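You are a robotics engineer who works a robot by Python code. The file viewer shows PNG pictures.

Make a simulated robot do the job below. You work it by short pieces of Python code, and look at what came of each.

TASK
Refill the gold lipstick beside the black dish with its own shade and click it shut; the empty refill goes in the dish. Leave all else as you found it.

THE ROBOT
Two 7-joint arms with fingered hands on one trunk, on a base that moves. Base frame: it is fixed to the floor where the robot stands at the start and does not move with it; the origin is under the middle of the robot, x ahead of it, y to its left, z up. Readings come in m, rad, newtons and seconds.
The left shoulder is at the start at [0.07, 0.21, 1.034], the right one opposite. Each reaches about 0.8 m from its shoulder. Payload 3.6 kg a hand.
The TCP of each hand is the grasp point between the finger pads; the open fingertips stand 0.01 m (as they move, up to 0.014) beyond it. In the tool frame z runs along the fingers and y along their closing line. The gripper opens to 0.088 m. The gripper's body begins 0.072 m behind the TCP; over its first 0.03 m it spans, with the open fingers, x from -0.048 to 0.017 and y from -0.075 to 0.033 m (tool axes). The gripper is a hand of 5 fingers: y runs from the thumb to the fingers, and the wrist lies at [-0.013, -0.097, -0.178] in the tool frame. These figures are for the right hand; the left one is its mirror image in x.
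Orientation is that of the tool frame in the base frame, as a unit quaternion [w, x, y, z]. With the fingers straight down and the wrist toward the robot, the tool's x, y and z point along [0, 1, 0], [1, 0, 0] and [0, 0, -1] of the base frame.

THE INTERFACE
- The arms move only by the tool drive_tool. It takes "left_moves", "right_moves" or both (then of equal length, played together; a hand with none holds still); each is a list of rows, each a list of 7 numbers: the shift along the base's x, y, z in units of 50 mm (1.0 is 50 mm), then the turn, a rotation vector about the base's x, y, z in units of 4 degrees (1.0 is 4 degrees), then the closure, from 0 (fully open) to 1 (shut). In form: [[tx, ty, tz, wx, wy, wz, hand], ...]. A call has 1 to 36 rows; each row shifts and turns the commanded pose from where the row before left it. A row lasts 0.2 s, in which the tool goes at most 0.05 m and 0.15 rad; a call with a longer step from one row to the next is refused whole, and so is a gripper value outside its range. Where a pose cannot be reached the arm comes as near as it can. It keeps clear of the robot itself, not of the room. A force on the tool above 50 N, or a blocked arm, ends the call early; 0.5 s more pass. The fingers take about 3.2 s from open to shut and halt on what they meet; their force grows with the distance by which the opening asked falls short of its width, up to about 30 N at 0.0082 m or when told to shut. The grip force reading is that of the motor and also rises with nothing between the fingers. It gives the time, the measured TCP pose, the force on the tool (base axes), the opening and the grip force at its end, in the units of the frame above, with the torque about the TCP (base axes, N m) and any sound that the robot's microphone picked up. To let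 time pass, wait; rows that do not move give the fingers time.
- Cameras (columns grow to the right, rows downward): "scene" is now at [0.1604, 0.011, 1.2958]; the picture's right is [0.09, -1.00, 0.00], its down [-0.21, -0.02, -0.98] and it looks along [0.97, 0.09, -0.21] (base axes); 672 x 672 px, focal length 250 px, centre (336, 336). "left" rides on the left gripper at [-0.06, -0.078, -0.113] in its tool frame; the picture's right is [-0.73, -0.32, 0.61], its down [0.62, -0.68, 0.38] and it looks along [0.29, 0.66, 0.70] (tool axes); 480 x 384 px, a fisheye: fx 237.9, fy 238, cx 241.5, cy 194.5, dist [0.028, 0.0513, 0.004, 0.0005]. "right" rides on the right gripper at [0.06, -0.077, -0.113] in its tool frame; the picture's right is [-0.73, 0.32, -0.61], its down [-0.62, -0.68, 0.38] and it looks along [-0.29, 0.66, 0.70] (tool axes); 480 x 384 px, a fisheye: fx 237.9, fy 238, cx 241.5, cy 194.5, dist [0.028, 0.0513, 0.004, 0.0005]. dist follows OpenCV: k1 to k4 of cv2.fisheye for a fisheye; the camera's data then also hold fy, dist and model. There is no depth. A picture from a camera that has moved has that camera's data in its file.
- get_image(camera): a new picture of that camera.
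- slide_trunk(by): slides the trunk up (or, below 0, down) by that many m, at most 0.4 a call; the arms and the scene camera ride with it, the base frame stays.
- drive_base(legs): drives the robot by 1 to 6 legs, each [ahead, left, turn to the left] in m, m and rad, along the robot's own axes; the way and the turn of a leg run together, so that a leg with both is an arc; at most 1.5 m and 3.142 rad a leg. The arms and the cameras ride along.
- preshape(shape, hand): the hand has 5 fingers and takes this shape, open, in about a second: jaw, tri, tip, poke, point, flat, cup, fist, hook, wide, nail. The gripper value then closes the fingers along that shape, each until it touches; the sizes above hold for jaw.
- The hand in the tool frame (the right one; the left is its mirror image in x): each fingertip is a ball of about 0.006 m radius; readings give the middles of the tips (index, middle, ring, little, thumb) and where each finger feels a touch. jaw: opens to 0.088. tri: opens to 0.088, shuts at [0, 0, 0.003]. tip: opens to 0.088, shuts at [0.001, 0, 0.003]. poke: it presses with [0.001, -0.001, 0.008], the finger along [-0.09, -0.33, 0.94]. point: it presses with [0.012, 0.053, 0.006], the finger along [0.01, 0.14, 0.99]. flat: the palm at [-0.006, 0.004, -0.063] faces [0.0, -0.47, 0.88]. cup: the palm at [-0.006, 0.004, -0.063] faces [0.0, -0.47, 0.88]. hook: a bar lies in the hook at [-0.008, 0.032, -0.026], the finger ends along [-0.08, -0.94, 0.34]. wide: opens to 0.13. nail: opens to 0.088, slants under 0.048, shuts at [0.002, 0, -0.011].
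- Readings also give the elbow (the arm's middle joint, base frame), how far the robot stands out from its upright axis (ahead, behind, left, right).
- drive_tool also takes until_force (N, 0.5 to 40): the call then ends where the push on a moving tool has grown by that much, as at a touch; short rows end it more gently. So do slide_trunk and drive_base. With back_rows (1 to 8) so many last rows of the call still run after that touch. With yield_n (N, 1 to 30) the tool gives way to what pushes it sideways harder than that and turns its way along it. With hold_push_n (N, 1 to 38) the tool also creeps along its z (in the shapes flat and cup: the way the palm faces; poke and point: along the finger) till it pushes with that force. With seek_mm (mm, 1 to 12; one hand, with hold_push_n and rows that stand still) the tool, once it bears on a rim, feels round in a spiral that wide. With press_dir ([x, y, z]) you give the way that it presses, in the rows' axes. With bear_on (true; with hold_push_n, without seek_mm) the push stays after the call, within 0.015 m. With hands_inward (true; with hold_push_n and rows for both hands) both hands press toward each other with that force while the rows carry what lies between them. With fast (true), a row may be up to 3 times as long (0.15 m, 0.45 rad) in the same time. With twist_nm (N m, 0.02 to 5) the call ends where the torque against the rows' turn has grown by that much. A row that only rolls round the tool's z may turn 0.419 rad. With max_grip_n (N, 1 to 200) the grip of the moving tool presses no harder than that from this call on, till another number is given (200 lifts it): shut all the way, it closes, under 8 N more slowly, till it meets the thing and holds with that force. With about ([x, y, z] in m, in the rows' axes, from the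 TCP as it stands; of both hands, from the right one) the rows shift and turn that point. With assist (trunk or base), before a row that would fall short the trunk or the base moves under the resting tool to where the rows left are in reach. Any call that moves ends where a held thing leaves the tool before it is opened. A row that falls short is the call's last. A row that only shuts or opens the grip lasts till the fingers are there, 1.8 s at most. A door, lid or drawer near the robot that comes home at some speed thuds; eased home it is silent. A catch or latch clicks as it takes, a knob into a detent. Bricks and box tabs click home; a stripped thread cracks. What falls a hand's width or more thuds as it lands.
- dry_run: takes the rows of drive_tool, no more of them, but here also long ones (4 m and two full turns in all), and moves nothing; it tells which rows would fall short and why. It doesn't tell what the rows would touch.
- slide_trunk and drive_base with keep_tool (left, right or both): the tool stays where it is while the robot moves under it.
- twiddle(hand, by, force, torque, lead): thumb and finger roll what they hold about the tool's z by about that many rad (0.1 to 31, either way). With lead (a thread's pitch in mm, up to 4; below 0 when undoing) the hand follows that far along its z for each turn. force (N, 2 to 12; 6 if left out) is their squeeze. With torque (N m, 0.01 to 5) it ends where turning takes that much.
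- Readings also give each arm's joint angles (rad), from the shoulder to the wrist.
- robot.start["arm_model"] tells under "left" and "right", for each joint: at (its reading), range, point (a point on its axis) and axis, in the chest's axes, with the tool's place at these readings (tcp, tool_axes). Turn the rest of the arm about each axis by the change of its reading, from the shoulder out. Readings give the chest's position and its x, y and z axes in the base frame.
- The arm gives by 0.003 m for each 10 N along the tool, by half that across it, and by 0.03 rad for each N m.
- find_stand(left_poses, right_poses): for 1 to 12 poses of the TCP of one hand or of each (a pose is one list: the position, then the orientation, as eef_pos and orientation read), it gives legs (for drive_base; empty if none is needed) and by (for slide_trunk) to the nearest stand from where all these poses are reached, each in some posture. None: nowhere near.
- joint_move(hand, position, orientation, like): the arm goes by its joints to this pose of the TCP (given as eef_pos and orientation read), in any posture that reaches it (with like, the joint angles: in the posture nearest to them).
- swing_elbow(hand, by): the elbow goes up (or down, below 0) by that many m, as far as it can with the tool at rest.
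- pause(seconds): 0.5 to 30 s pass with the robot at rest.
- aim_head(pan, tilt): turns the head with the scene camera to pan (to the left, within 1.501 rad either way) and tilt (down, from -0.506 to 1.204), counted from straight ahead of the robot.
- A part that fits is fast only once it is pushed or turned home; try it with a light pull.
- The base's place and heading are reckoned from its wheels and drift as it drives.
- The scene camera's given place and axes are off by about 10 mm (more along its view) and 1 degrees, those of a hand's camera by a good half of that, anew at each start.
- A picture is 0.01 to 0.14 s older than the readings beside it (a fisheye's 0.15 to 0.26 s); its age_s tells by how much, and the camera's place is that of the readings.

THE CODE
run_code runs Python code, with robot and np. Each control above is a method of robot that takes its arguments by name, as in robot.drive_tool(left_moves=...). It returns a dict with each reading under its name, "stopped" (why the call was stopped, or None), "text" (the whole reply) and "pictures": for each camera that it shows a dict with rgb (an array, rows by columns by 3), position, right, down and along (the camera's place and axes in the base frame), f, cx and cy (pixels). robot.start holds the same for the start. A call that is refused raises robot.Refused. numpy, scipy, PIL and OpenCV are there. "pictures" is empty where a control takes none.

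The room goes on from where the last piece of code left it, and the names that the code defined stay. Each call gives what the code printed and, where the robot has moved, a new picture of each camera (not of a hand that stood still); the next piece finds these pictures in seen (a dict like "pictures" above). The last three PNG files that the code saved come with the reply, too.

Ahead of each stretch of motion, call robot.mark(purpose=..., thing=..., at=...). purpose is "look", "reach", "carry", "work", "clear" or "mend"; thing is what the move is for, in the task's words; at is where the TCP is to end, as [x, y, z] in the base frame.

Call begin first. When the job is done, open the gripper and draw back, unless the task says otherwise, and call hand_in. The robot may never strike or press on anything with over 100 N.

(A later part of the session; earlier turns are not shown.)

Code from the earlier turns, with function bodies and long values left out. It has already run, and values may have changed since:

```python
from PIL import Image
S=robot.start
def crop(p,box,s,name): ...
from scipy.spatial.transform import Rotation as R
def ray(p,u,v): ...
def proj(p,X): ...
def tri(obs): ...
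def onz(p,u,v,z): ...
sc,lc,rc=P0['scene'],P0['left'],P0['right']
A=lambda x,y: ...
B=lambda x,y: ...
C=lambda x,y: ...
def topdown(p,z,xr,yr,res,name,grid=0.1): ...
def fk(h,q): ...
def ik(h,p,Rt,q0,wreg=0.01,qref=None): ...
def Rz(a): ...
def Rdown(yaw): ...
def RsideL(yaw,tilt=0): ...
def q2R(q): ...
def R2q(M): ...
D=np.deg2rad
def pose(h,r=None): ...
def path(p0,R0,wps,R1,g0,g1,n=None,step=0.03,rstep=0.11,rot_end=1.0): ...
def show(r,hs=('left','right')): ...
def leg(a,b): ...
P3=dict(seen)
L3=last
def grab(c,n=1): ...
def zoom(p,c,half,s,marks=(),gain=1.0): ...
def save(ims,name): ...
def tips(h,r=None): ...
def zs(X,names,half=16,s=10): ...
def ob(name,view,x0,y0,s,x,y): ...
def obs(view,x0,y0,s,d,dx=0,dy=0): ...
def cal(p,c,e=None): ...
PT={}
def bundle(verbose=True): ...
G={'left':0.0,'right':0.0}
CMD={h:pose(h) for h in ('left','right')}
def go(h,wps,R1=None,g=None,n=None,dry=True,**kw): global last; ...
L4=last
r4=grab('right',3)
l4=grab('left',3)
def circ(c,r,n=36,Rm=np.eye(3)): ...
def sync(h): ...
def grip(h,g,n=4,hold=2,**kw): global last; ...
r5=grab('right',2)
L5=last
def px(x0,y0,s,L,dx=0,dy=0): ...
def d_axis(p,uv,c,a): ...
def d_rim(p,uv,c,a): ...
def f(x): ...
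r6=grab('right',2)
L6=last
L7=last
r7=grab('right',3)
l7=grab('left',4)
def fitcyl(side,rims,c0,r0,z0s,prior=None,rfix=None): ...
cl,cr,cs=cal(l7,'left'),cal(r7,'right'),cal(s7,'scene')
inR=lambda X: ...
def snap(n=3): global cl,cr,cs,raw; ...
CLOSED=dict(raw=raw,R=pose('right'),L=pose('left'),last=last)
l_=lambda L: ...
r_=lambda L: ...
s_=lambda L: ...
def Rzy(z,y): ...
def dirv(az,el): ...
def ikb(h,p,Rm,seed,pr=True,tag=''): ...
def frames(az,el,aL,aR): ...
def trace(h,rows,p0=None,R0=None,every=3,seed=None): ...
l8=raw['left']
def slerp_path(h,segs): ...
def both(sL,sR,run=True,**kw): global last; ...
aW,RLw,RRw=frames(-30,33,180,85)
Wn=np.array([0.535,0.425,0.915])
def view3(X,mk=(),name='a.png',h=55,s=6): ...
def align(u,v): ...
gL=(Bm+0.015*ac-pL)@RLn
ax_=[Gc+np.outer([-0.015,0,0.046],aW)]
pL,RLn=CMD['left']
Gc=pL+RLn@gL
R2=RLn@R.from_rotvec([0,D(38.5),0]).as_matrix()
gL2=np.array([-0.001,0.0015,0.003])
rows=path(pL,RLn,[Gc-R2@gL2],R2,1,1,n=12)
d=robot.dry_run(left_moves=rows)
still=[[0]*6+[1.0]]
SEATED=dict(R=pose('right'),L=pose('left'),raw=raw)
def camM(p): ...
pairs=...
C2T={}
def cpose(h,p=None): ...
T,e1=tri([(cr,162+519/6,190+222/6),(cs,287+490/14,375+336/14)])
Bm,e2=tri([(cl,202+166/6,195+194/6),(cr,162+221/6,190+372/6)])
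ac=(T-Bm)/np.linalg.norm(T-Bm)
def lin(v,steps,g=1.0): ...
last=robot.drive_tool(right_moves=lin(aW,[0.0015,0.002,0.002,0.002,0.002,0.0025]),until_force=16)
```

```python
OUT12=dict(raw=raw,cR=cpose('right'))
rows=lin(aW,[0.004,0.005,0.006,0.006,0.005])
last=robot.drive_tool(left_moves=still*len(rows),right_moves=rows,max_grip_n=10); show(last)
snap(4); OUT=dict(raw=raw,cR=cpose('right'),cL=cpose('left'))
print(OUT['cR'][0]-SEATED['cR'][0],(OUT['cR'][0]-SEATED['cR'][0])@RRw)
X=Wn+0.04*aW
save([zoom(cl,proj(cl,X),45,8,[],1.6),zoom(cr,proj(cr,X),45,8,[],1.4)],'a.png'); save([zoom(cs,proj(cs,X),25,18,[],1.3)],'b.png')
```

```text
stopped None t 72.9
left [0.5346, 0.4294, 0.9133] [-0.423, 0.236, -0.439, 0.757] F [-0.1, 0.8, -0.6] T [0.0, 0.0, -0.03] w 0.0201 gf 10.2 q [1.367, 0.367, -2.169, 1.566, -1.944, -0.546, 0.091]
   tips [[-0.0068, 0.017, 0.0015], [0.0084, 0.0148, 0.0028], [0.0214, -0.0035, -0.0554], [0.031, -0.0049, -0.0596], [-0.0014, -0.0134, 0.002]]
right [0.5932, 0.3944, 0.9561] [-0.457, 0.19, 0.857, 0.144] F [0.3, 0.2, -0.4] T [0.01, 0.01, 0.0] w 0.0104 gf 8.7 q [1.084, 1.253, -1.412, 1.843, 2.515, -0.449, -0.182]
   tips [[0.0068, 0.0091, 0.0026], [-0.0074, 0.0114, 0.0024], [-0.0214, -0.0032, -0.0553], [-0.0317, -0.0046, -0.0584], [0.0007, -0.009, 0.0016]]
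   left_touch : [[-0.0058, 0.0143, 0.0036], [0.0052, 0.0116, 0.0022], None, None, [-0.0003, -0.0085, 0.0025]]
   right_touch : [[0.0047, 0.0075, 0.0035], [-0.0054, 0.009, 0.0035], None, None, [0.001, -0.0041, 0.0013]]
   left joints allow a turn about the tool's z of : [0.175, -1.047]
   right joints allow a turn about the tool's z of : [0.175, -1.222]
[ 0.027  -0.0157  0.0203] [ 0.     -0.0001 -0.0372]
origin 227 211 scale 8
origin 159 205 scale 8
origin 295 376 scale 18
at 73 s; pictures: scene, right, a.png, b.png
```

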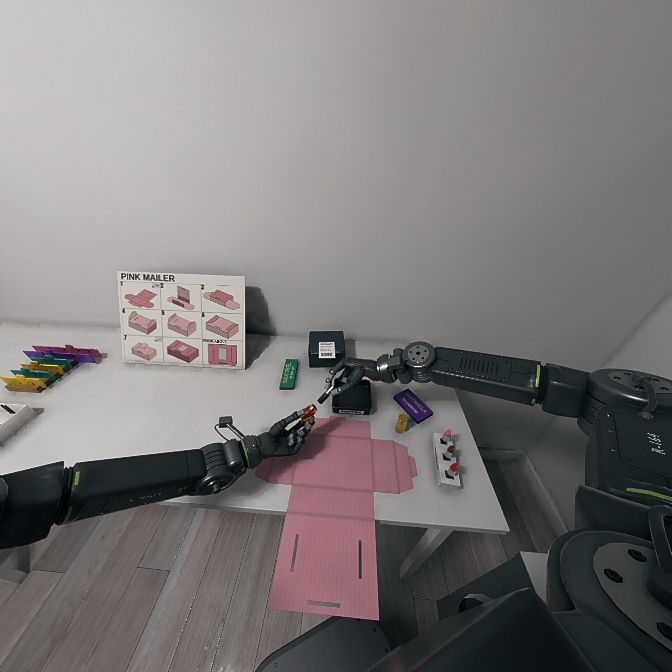

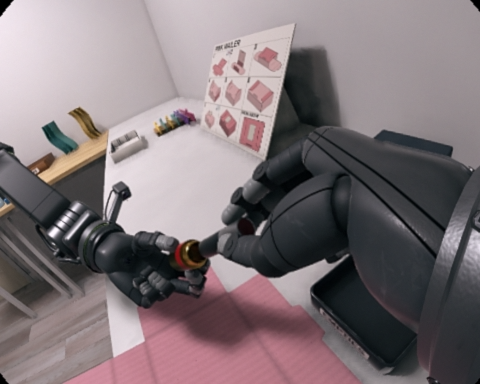

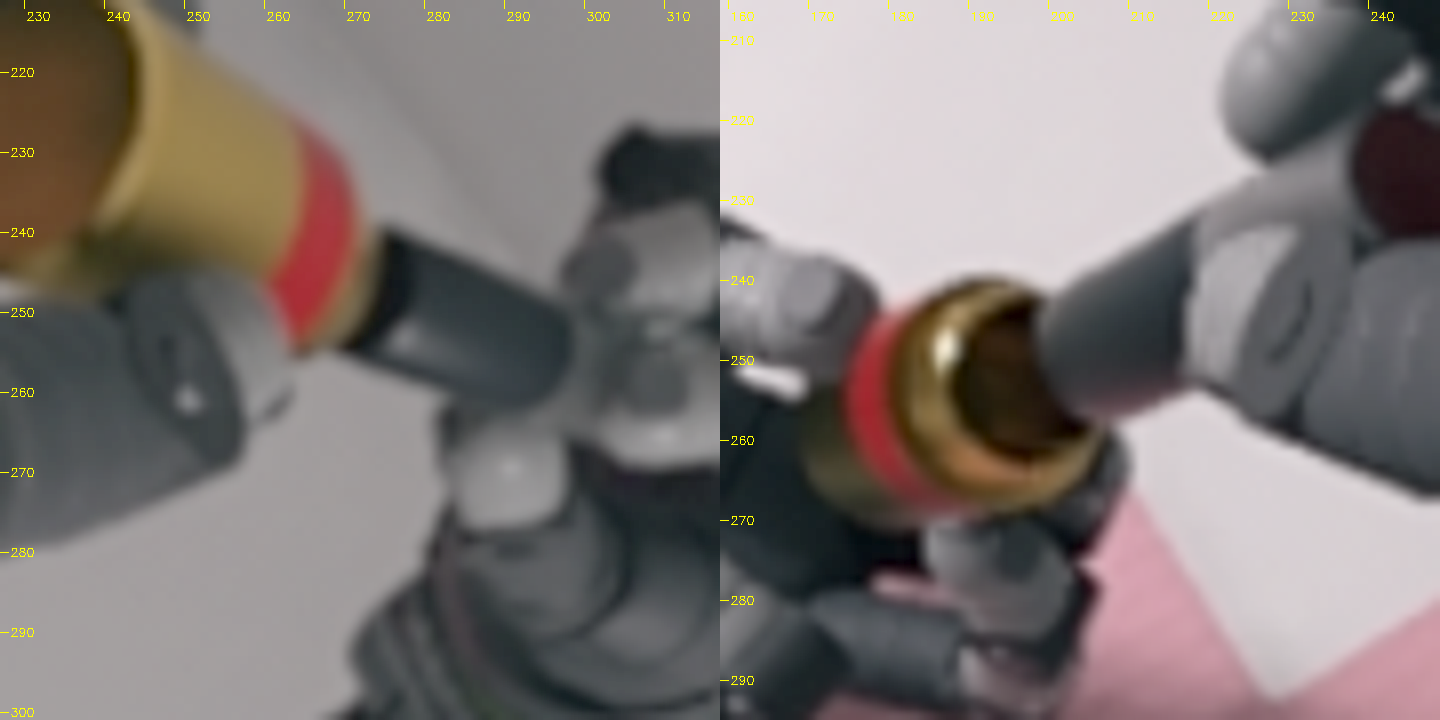

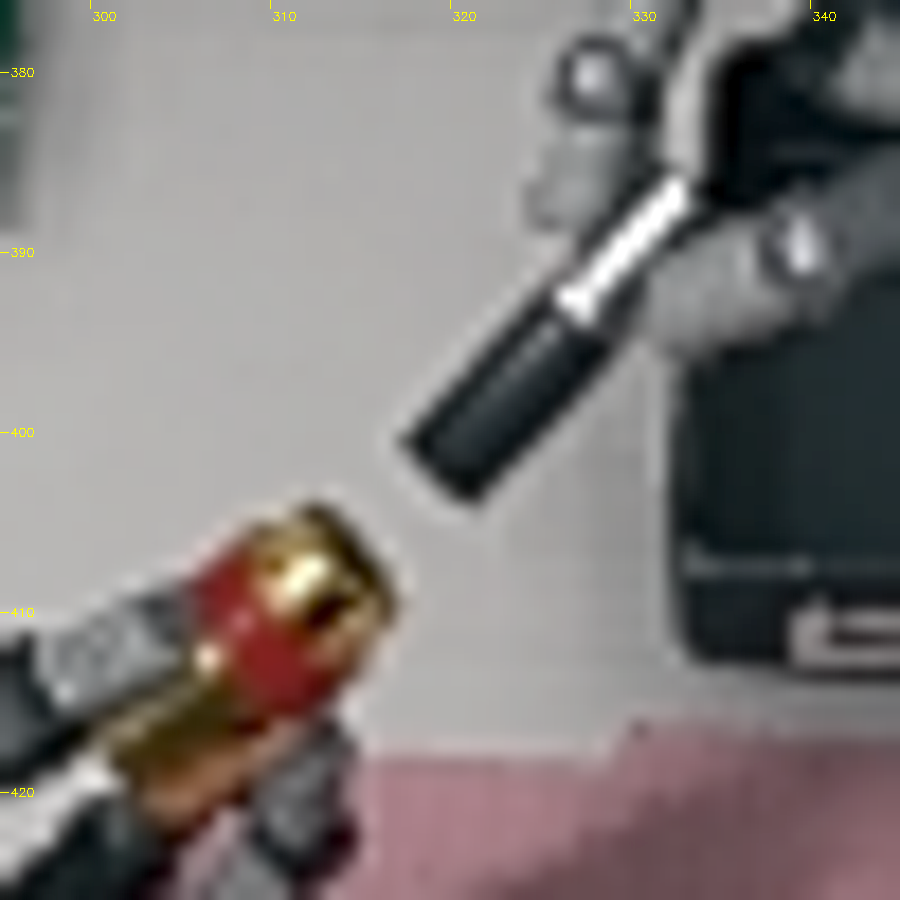

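```python
SOCK,e1=tri([(cr,159+310/8,205+380/8),(cs,295+355/18,376+552/18)])
PLUG,e2=tri([(cl,227+375/8,211+290/8),(cr,159+378/8,205+350/8),(cs,295+442/18,376+470/18)])
print(SOCK,e1,PLUG,e2,'plug in right',(PLUG-OUT['cR'][0])@OUT['cR'][1],'sock in right',(SOCK-OUT['cR'][0])@OUT['cR'][1])
dc=[onz(cs,u,v,0.829) for u,v in [(334,378.5),(370,380),(376,409),(332,407)]]; print(np.array(dc)); DISH=np.mean(dc,0); print(DISH)
print('rim corner',tri([(cs,332.3,407.3),(cr,311,289)]))
aD,_,RD=frames(-30,58,180,65)
tip=np.array([DISH[0],DISH[1],0.803])-0.02*dirv(-30,0)
tD=tip+0.041*aD+[0,0,0.0035]; print(tD)
CMD['right']=cpose('right'); p0=CMD['right'][0]
robot.mark(purpose="carry",thing="empty refill, into the black dish",at=list(tD))
if go('right',[p0+0.02*aW,tD+[-0.025,0,0.10],tD+[0,0,0.008]],RD,n=13,rot_end=0.8) and last['stopped'] is None:
    last=robot.drive_tool(right_moves=lin([0,0,-1],[0.002]*5),until_force=2); show(last)
snap(3)
save([zoom(cr,(222,238),90,4,[],1.8),zoom(cs,proj(cs,tip),45,8,[],1.8)],'a.png')
```

```text
[0.5539 0.4179 0.9252] [0.0008, 0.0008] [0.5651 0.4123 0.9324] [0.0015, 0.0013, 0.0015] plug in right [-0.0033  0.0016  0.0391] sock in right [-0.0026  0.0009  0.0535]
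[[0.729  0.4573 0.829 ]
 [0.7736 0.3574 0.829 ]
 [0.6823 0.3061 0.829 ]
 [0.6338 0.4148 0.829 ]]
[0.7047 0.3839 0.829 ]
rim corner (array([0.6372, 0.417 , 0.8251]), [0.0021, 0.0021])
[0.7062 0.383  0.8413]
stopped None t 76.0
right [0.7078, 0.3832, 0.8494] [-0.245, 0.043, 0.96, 0.129] F [0.9, -0.5, -0.4] T [-0.01, -0.02, 0.03] w 0.0105 gf 8.2 q [0.981, 1.016, -1.3, 1.236, 2.44, -0.791, -0.862]
   tips [[0.007, 0.0086, 0.002], [-0.0078, 0.011, 0.003], [-0.0214, -0.0032, -0.0553], [-0.0317, -0.0046, -0.0584], [-0.0004, -0.0089, 0.0019]]
   left_touch : [[-0.0055, 0.0139, 0.0028], [0.0051, 0.0116, 0.0017], None, None, [-0.0009, -0.0092, 0.0019]]
   right_touch : [[0.0037, 0.0048, 0.0033], [-0.0048, 0.0078, 0.0036], None, None, [-0.0015, -0.0053, 0.0021]]
   right joints allow a turn about the tool's z of : [0.524, -0.524]
   err [0.0016 0.0002 0.0001] [ 0.0029  0.0013 -0.0028]
stopped stopped in row 5 (right hand): the force on the tool changed by as much as was asked; the commanded pose now lies on the row's line, as far along as the tool got t 77.8
left [0.5347, 0.4295, 0.9132] [-0.423, 0.236, -0.439, 0.757] F [-0.7, 0.3, -0.5] T [-0.02, -0.02, -0.01] w 0.02 gf 10.4 q [1.365, 0.367, -2.171, 1.564, -1.944, -0.548, 0.089]
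   tips [[-0.0068, 0.017, 0.0015], [0.0084, 0.0148, 0.0028], [0.0214, -0.0035, -0.0554], [0.031, -0.0049, -0.0596], [-0.0014, -0.0134, 0.002]]
right [0.7075, 0.3825, 0.8428] [-0.245, 0.044, 0.96, 0.128] F [-0.3, -0.5, -0.2] T [0.01, -0.04, 0.04] w 0.0108 gf 10.6 q [0.963, 1.005, -1.292, 1.22, 2.442, -0.792, -0.878]
   tips [[0.0072, 0.0089, 0.0026], [-0.0073, 0.0111, 0.0037], [-0.0214, -0.0032, -0.0553], [-0.0317, -0.0046, -0.0584], [0.0013, -0.0086, 0.0006]]
   left_touch : [[-0.0068, 0.0127, 0.0035], [0.0049, 0.0119, 0.0028], None, None, [-0.0002, -0.0097, 0.0012]]
   right_touch : [[0.0038, 0.0061, 0.0029], [-0.004, 0.0073, 0.0032], None, None, [0.0, -0.0035, 0.0012]]
   right joints allow a turn about the tool's z of : [0.524, -0.524]
   stopped in row 5 (right hand) : the force on the tool changed by as much as was asked; the commanded pose now lies on the row's line, as far along as the tool got
origin 132 148 scale 4
origin 302 357 scale 8
at 78 s; pictures: scene, right, a.png
```

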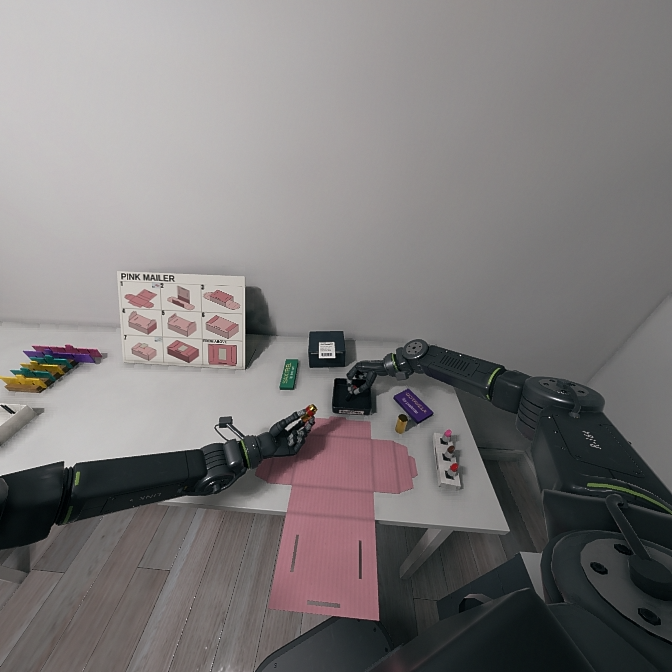

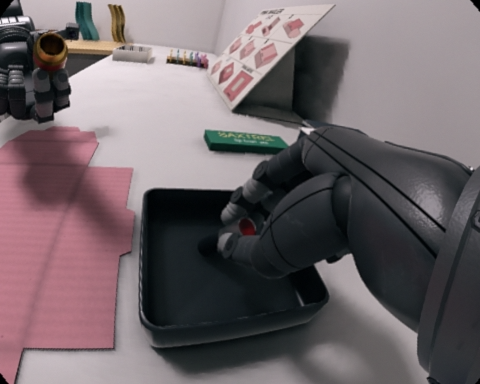

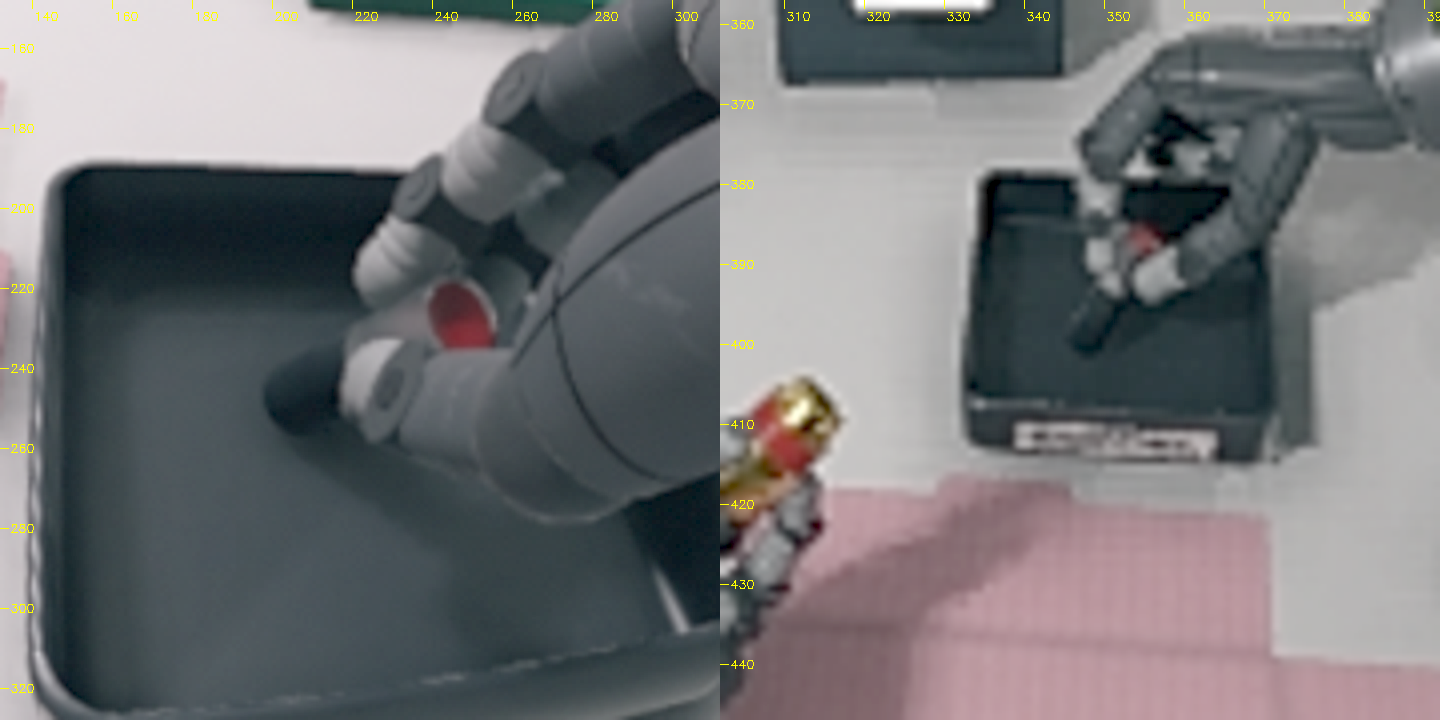

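```python
RED=PT['redc'].copy(); print(RED)
mk=[np.array([[RED[0],RED[1],z] for z in (0.82,0.83,0.84,0.85,0.86,0.87)])]
c8=cal(l8,'left')
save([zoom(c8,proj(c8,RED)+[8,14],32,11,mk,1.5),zoom(cs,proj(cs,RED),22,16,mk,1.2)],'a.png')
save([zoom(cal(p,'left'),(245,235),40,8,[],1.6) for p in (OUT['raw']['left'],raw['left'])],'b.png')
print((lambda p:(p[0],))(cpose('right')))
for yw in (100,115,130): ikb('right',[RED[0],RED[1],0.842],Rdown(D(yw)),[1.5,1.6,-2.0,2.1,1.9,-0.5,-1.2])
```

```text
[0.5986 0.1057 0.8523]
origin 143 -1 scale 11
origin 432 446 scale 16
origin 205 195 scale 8
origin 205 195 scale 8
(array([0.7079, 0.3826, 0.8427]),)
 [ 0.82  1.9  -1.57  2.18  2.16 -0.4  -1.22] err 0.0 0.0 elbow [ 0.53 -0.18  1.22] wrist [0.63 0.01 1.02]
 [ 0.72  1.85 -1.43  2.1   2.29 -0.59 -1.51] err 0.0 0.0 elbow [ 0.54 -0.17  1.21] wrist [0.65 0.02 1.02]
 [ 0.58  1.79 -1.26  2.03  2.3  -0.77 -1.7 ] err 0.0 0.0 elbow [ 0.56 -0.16  1.21] wrist [0.67 0.04 1.02]
at 78 s; pictures: a.png, b.png
```

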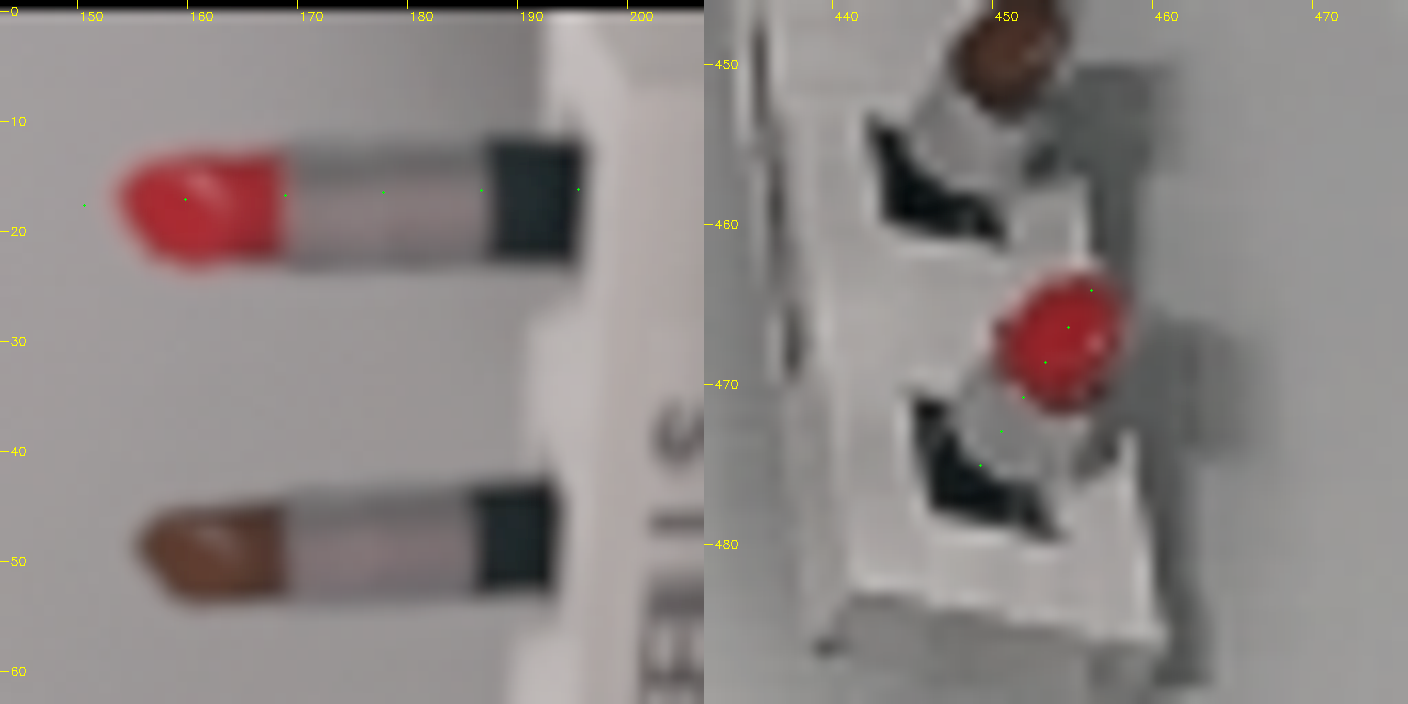

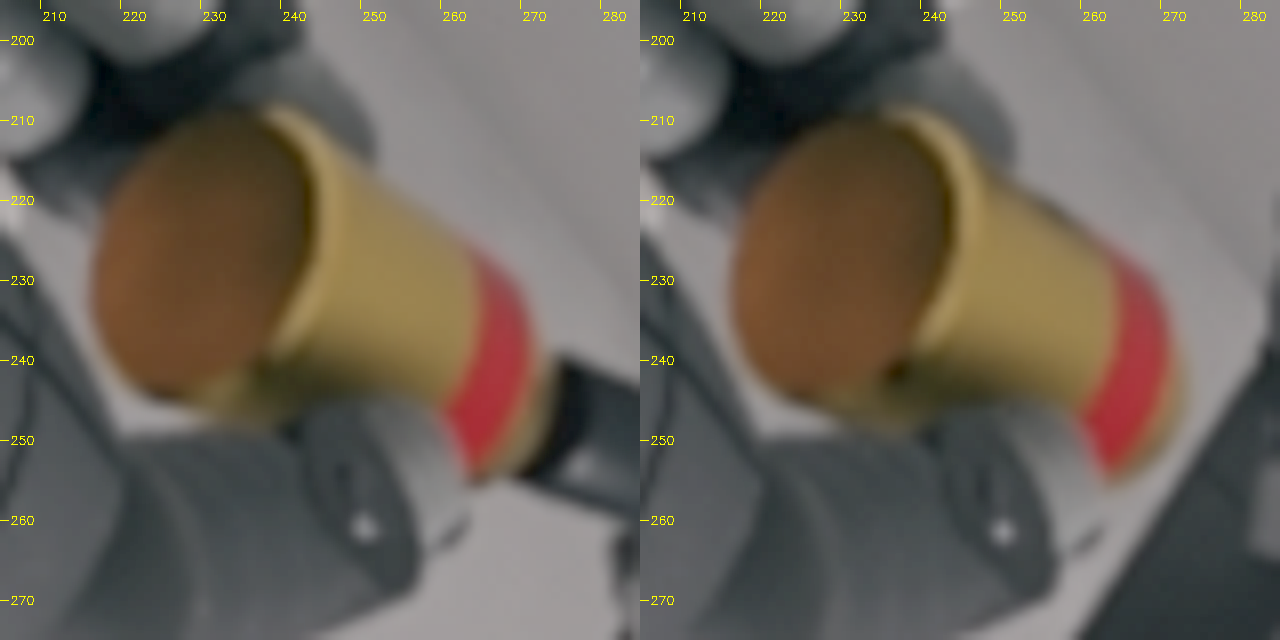

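```python
RED=np.array([0.5995,0.1053,0.838]); RK=Rdown(D(115)); tK=RED-RK@[-0.0005,0.0022,0.0028]
CMD['right']=cpose('right'); p0=CMD['right'][0]
rows,g=slerp_path('right',[([p0],None,0.62,3),([p0+[0.004,-0.004,0.035]],None,0.6,4)])
robot.mark(purpose="clear",thing="empty refill",at=list(p0+[0.004,-0.004,0.035]))
rows[0][6]=0.82; rows[1][6]=0.72
last=robot.drive_tool(right_moves=rows); G['right']=g; show(last,('right',))
if last['stopped'] is None:
    CMD['right']=cpose('right',last['pictures']['right'] if 'right' in last['pictures'] else grab('right'))
    robot.mark(purpose="reach",thing="red refill",at=list(tK))
    go('right',[[0.69,0.30,0.925],[0.625,0.15,0.925],tK+[0,0,0.045]],RK,0.62,n=15,rot_end=0.9); print(last['right_elbow'])
snap(3)
mk=[circ([RED[0],RED[1],z],0.0066,16) for z in (0.829,0.85)]+[tips('right')[[0,1,4]]]
save([zoom(cr,(215,245),60,6,mk,1.2),zoom(cs,proj(cs,RED),45,8,mk,1.3)],'a.png')
```

```text
stopped None t 80.7
right [0.7105, 0.3802, 0.8763] [-0.243, 0.043, 0.961, 0.128] F [0.6, -0.7, -0.1] T [0.02, -0.01, -0.01] w 0.0335 gf 0.0 q [1.018, 1.059, -1.285, 1.288, 2.402, -0.815, -0.787]
   tips [[0.0071, 0.0242, 0.004], [-0.0061, 0.0233, 0.0035], [-0.0206, -0.0059, -0.0462], [-0.0303, -0.0068, -0.0518], [-0.0001, -0.024, 0.003]]
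   left_touch : [[-0.0055, 0.0136, 0.0026], [0.0049, 0.0129, 0.0026], None, None, [-0.0013, -0.0086, 0.002]]
   right joints allow a turn about the tool's z of : [2.618, -0.524]
stopped None t 84.2
right [0.6008, 0.1028, 0.8857] [0.003, -0.216, 0.976, -0.001] F [-0.3, -0.1, 0.2] T [0.04, 0.01, 0.0] w 0.0327 gf 0.0 q [0.997, 1.943, -1.541, 2.166, 2.199, -0.744, -1.386]
   tips [[0.0073, 0.0233, 0.0038], [-0.0073, 0.0221, 0.0024], [-0.0206, -0.0059, -0.0462], [-0.0303, -0.0068, -0.0518], [-0.0001, -0.024, 0.003]]
   left_touch : [[-0.0058, 0.0141, 0.0025], [0.0052, 0.012, 0.0026], None, None, [-0.0018, -0.0087, 0.0016]]
   right joints allow a turn about the tool's z of : [0.524, -0.873]
   err [ 0.0008 -0.0003 -0.0001] [-0.0007 -0.0063 -0.0007]
[0.5137, -0.1919, 1.2147]
origin 155 185 scale 6
origin 406 426 scale 8
at 84 s; pictures: scene, right, a.png
```

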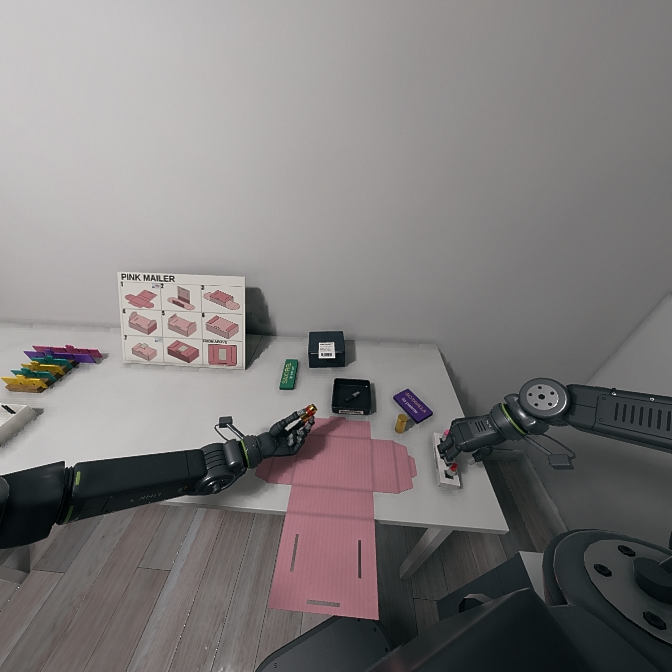

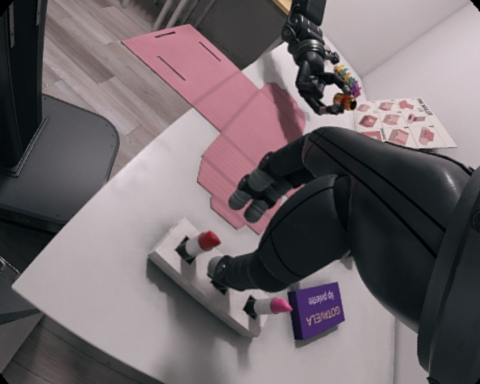

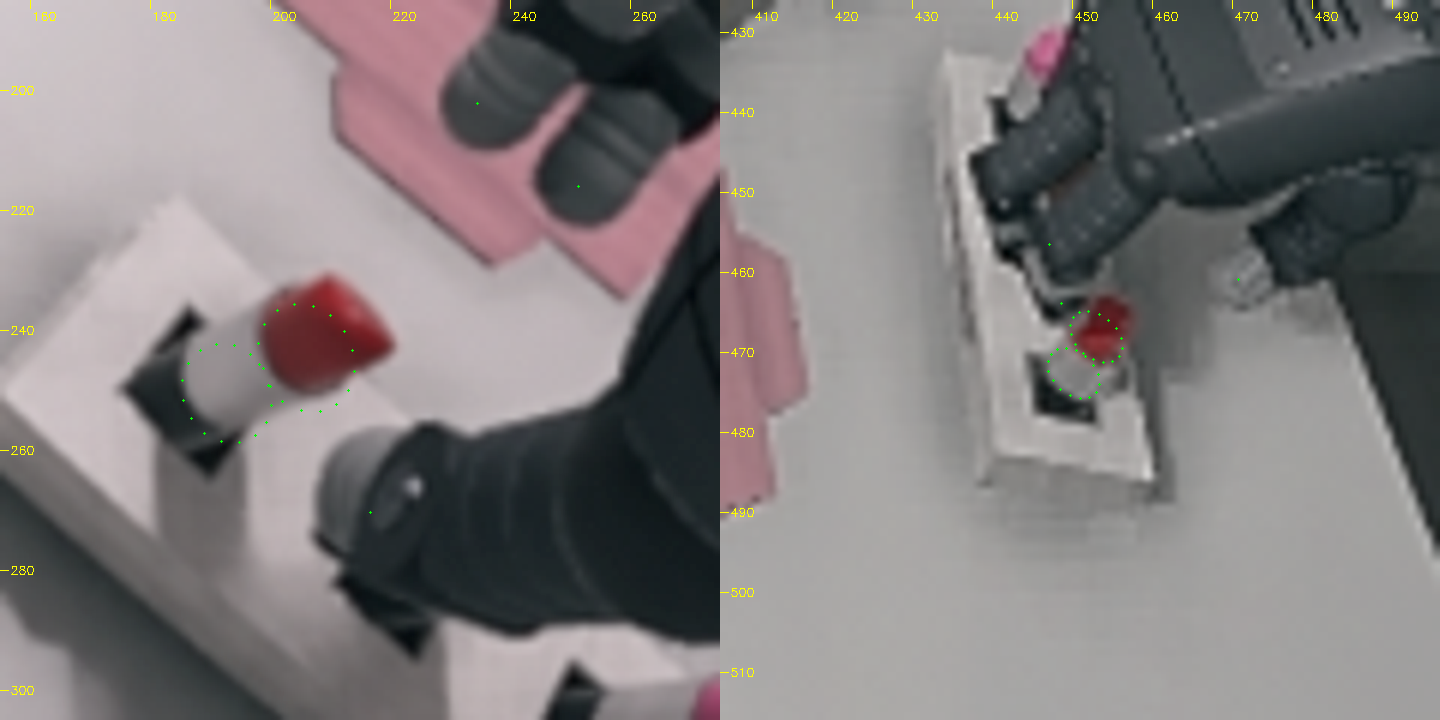

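```python
X1=onz(cr,206.5,241.8,0.85); print(X1,tri([(cr,206.5,241.8),(c8,143+286/11,-1+208/11)]))
RED=np.array([X1[0],X1[1],0.838]); tK=RED-RK@[-0.0005,0.0018,0.0028]
CMD['right']=cpose('right')
robot.mark(purpose="reach",thing="red refill",at=list(tK))
go('right',[tK+[0,0,0.028],tK],RK,0.68,n=7)
snap(3); print(cpose('right')[0]-tK)
mk=[circ([RED[0],RED[1],z],0.0066,16) for z in (0.829,0.85)]+[tips('right')[[0,1,4]]]
save([zoom(cr,(232,235),45,8,mk,1.2),zoom(cal(OUT['raw']['right'],'right'),(232,235),45,8,[],1.2)],'a.png')
```

```text
[0.598  0.1068 0.85  ] (array([0.5985, 0.1073, 0.8499]), [0.0005, 0.0005])
stopped None t 86.2
right [0.5973, 0.104, 0.8407] [-0.001, -0.216, 0.976, 0.0] F [-1.0, -0.1, 0.1] T [0.03, -0.02, 0.01] w 0.0269 gf 0.1 q [0.963, 1.852, -1.642, 2.105, 2.197, -0.635, -1.459]
   tips [[0.0076, 0.0199, 0.0042], [-0.0072, 0.0194, 0.0032], [-0.0206, -0.0059, -0.0462], [-0.0303, -0.0068, -0.0518], [-0.0002, -0.0212, 0.0025]]
   left_touch : [[-0.0056, 0.0151, 0.0032], [0.0054, 0.0118, 0.0037], None, None, [0.0003, -0.0092, 0.0016]]
   right joints allow a turn about the tool's z of : [0.524, -1.047]
   err [-0.001  -0.001  -0.0001] [-0.0004  0.002  -0.0007]
[-0.0012  0.0003  0.0008]
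origin 187 190 scale 8
origin 187 190 scale 8
at 86 s; pictures: scene, right, a.png
```

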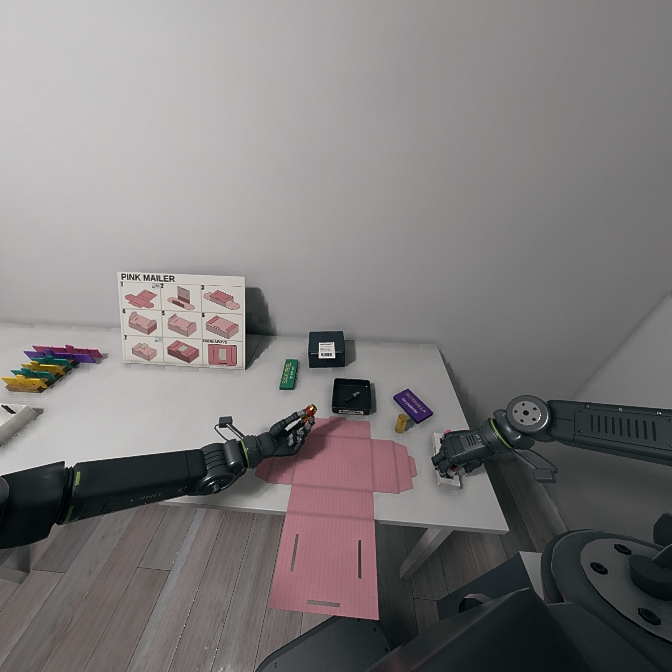

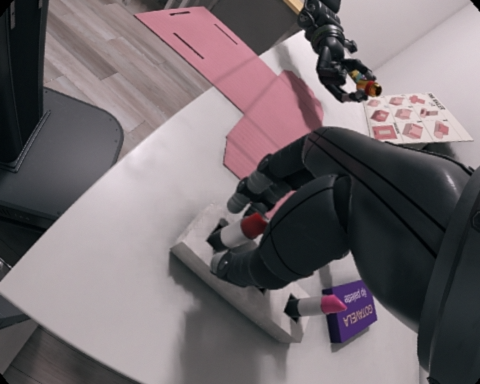

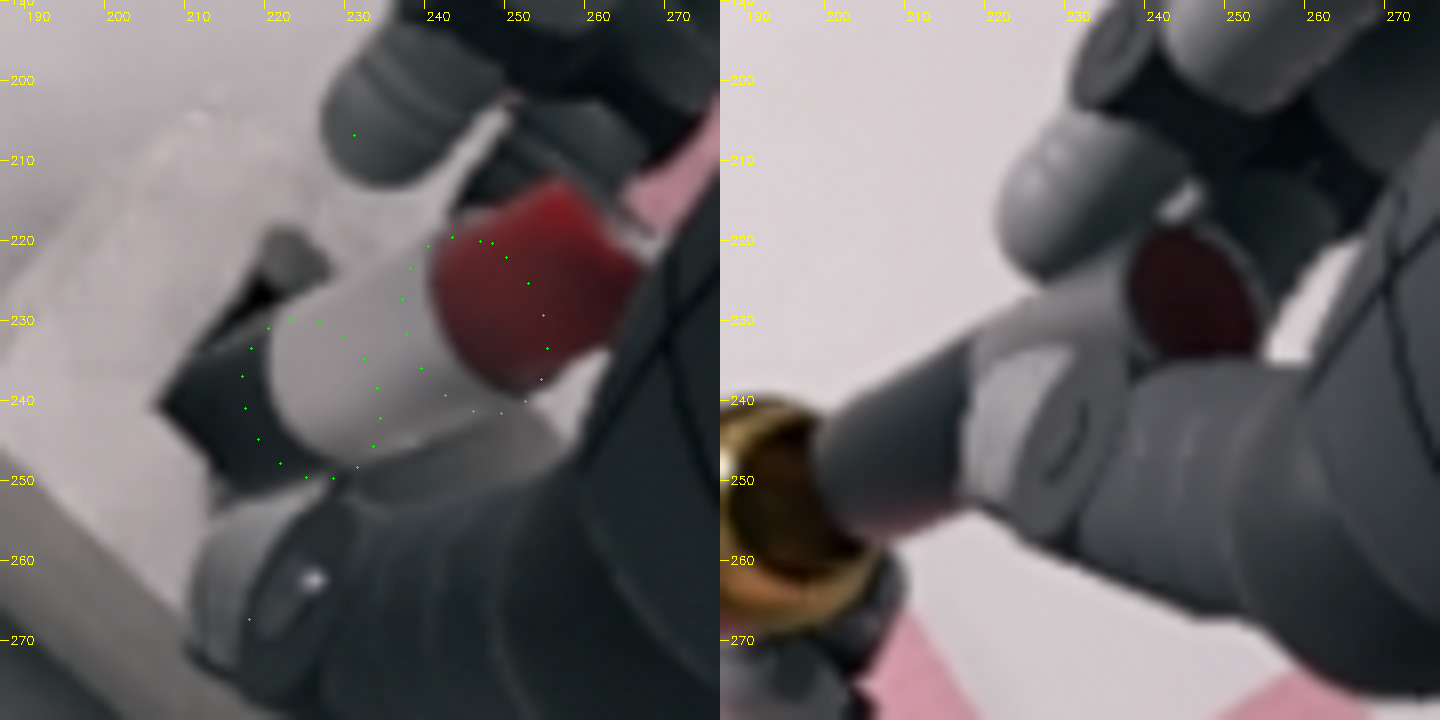

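```python
robot.mark(purpose="reach",thing="red refill",at=list(tK))
dv=RK@[-0.0012,0.0004,0]/0.05
last=robot.drive_tool(right_moves=[[*map(float,dv),0,0,0,0.74]]+[[0]*6+[g] for g in (0.79,0.83,0.88,1,1,1)],max_grip_n=10); G['right']=1.0; show(last,('right',))
snap(3); print(cpose('right')[0]-tK); KGRIP=cpose('right')
mk=[circ([RED[0],RED[1],z],0.0066,16) for z in (0.829,0.85)]+[tips('right')[[0,1,4]]]
save([zoom(cr,(232,235),45,8,mk,1.2),zoom(cal(OUT['raw']['right'],'right'),(232,235),45,8,[],1.2)],'a.png')
```

```text
stopped None t 89.2
right [0.5978, 0.1049, 0.8421] [-0.001, -0.216, 0.976, 0.0] F [0.2, -0.2, -0.6] T [0.0, 0.01, 0.01] w 0.0083 gf 8.2 q [0.963, 1.848, -1.641, 2.103, 2.197, -0.637, -1.454]
   tips [[0.0075, 0.0085, 0.0025], [-0.0071, 0.0108, 0.0029], [-0.0213, -0.0065, -0.0526], [-0.0316, -0.0055, -0.0577], [-0.0007, -0.0099, 0.0018]]
   left_mean force : [-0.13, 0.02, -0.52]
   left_touch : [[-0.0062, 0.0145, 0.0025], [0.0051, 0.0119, 0.003], None, None, [-0.0011, -0.0094, 0.0009]]
   right_mean force : [-0.05, 0.13, -0.01]
   right_touch : [[0.0043, 0.0066, 0.0031], [-0.0046, 0.0067, 0.003], None, None, [0.0002, -0.0053, 0.0019]]
   right joints allow a turn about the tool's z of : [0.524, -1.047]
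[0.0004 0.0002 0.0004]
origin 187 190 scale 8
origin 187 190 scale 8
at 89 s; pictures: scene, right, a.png
```

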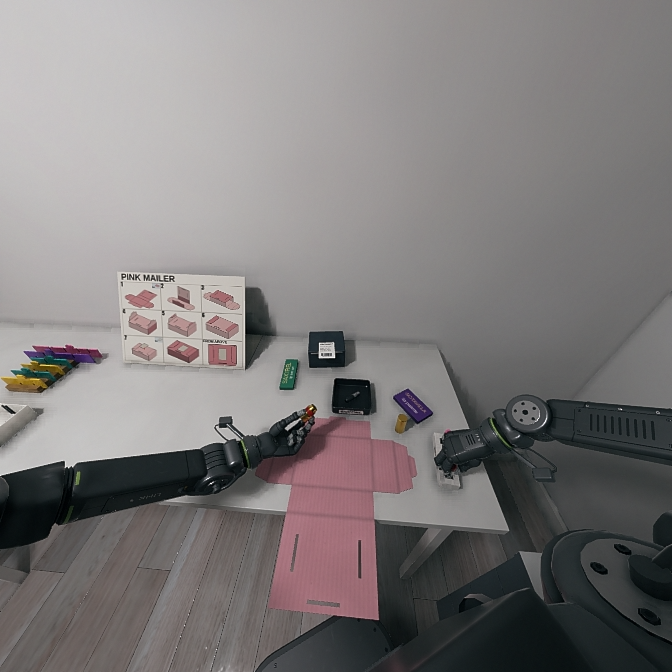

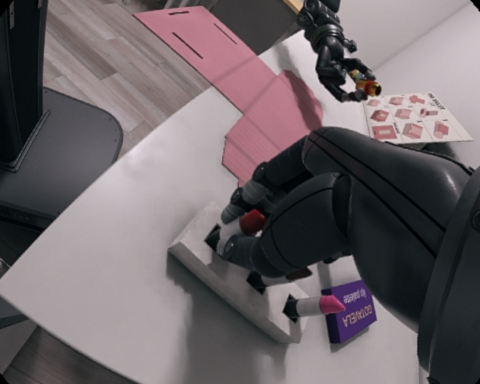

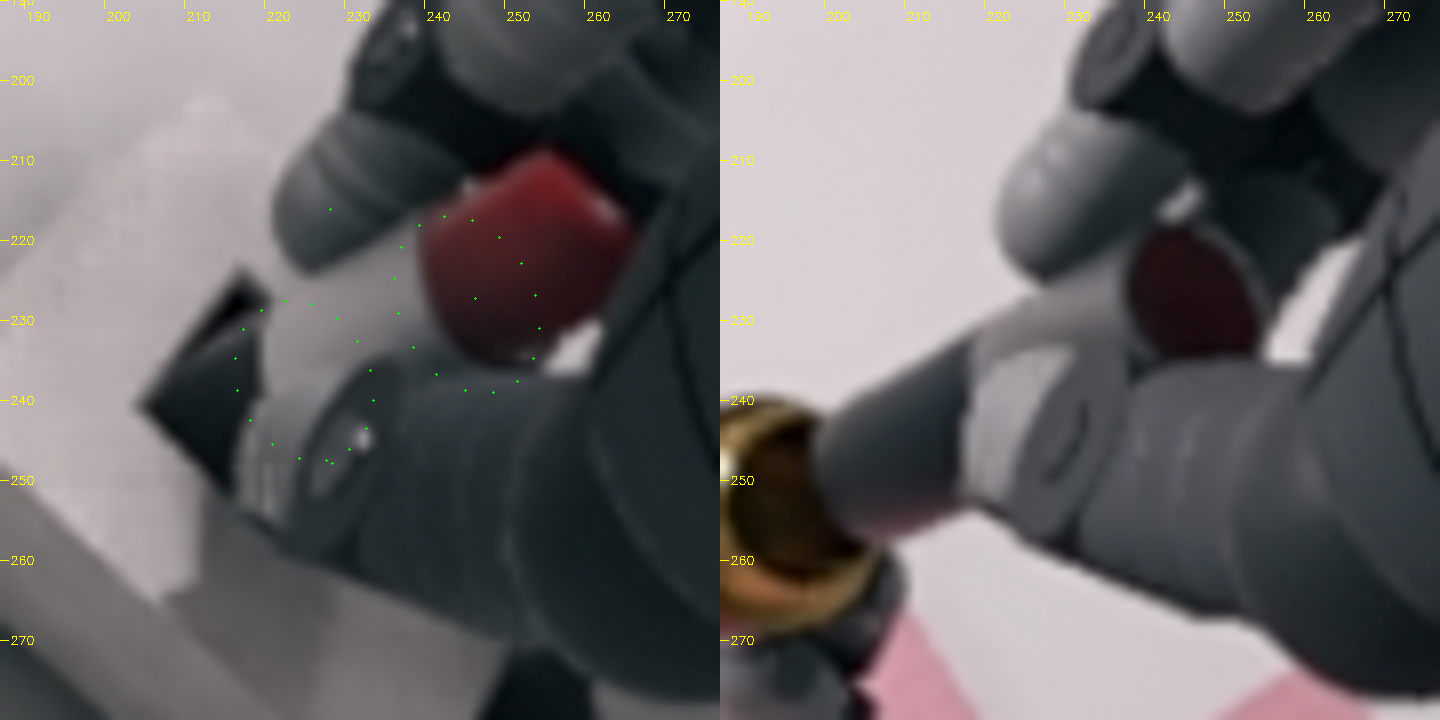

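```python
CMD['right']=cpose('right'); p0=CMD['right'][0]; pO,RO=OUT['cR']
rows,g=slerp_path('right',[([p0+[0,0,0.032]],None,1,6),([p0+[0.003,0.02,0.085],[0.62,0.27,0.975],pO+0.025*aW,pO],RO,1,20)])
d=robot.dry_run(right_moves=rows); print(d['text'][:200])
if d['text'].startswith('every row'):
    robot.mark(purpose="carry",thing="red refill, to the case",at=list(pO))
    last=robot.drive_tool(right_moves=rows); show(last)
snap(4); print((cpose('right')[0]-pO)@RO,R.from_matrix(RO.T@cpose('right')[1]).as_rotvec())
X=Wn+0.04*aW
def cmp(ref,name='a.png'):
    rowsI=[]
    for rw in (raw,ref):
        rowsI.append(np.concatenate([zoom(cal(rw['left'],'left'),(280,250),32,8,[],1.6),zoom(cal(rw['right'],'right'),(204,248),32,8,[],1.4),zoom(cal(rw['scene'],'scene'),(319,401),16,16,[],1.3)],1))
    Image.fromarray(np.concatenate(rowsI,0)).save(name)
cmp(OUT['raw'])
```

```text
every row is in reach
right fingertips at the last pose, as now bent (base frame): [[0.589, 0.405, 0.961], [0.597, 0.404, 0.949], [0.638, 0.364, 0.966], [0.646, 0.359, 0.96], [0.585, 0.387, 0.954]]
stopped None t 95.0
left [0.5346, 0.4296, 0.9134] [-0.423, 0.236, -0.439, 0.757] F [0.6, 0.5, -0.8] T [0.0, -0.01, 0.01] w 0.0202 gf 10.4 q [1.367, 0.368, -2.169, 1.566, -1.944, -0.546, 0.091]
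   tips [[-0.0059, 0.0172, 0.0036], [0.0072, 0.0151, 0.003], [0.0214, -0.0035, -0.0554], [0.031, -0.0049, -0.0596], [-0.0004, -0.0129, 0.0009]]
right [0.5898, 0.3946, 0.9558] [-0.459, 0.188, 0.856, 0.146] F [0.0, 0.1, -0.1] T [0.02, -0.01, 0.01] w 0.0089 gf 10.0 q [1.016, 1.25, -1.333, 1.845, 2.477, -0.461, -0.155]
   tips [[0.0081, 0.0088, 0.0025], [-0.0086, 0.0094, 0.0031], [-0.0223, -0.0043, -0.0547], [-0.0308, -0.0045, -0.0586], [0.0009, -0.0095, 0.0016]]
   left_touch : [[-0.0051, 0.0137, 0.0029], [0.0051, 0.0123, 0.0033], None, None, [-0.0008, -0.0098, 0.0004]]
   right_touch : [[0.0054, 0.0066, 0.0027], [-0.0049, 0.0072, 0.0034], None, None, [0.0008, -0.0053, 0.0017]]
   right joints allow a turn about the tool's z of : [0.175, -1.222]
[ 0.     -0.0016  0.0006] [-0.0009  0.0028 -0.0022]
origin 248 218 scale 8
origin 172 216 scale 8
origin 303 385 scale 16
origin 248 218 scale 8
origin 172 216 scale 8
origin 303 385 scale 16
at 95 s; pictures: scene, right, a.png
```

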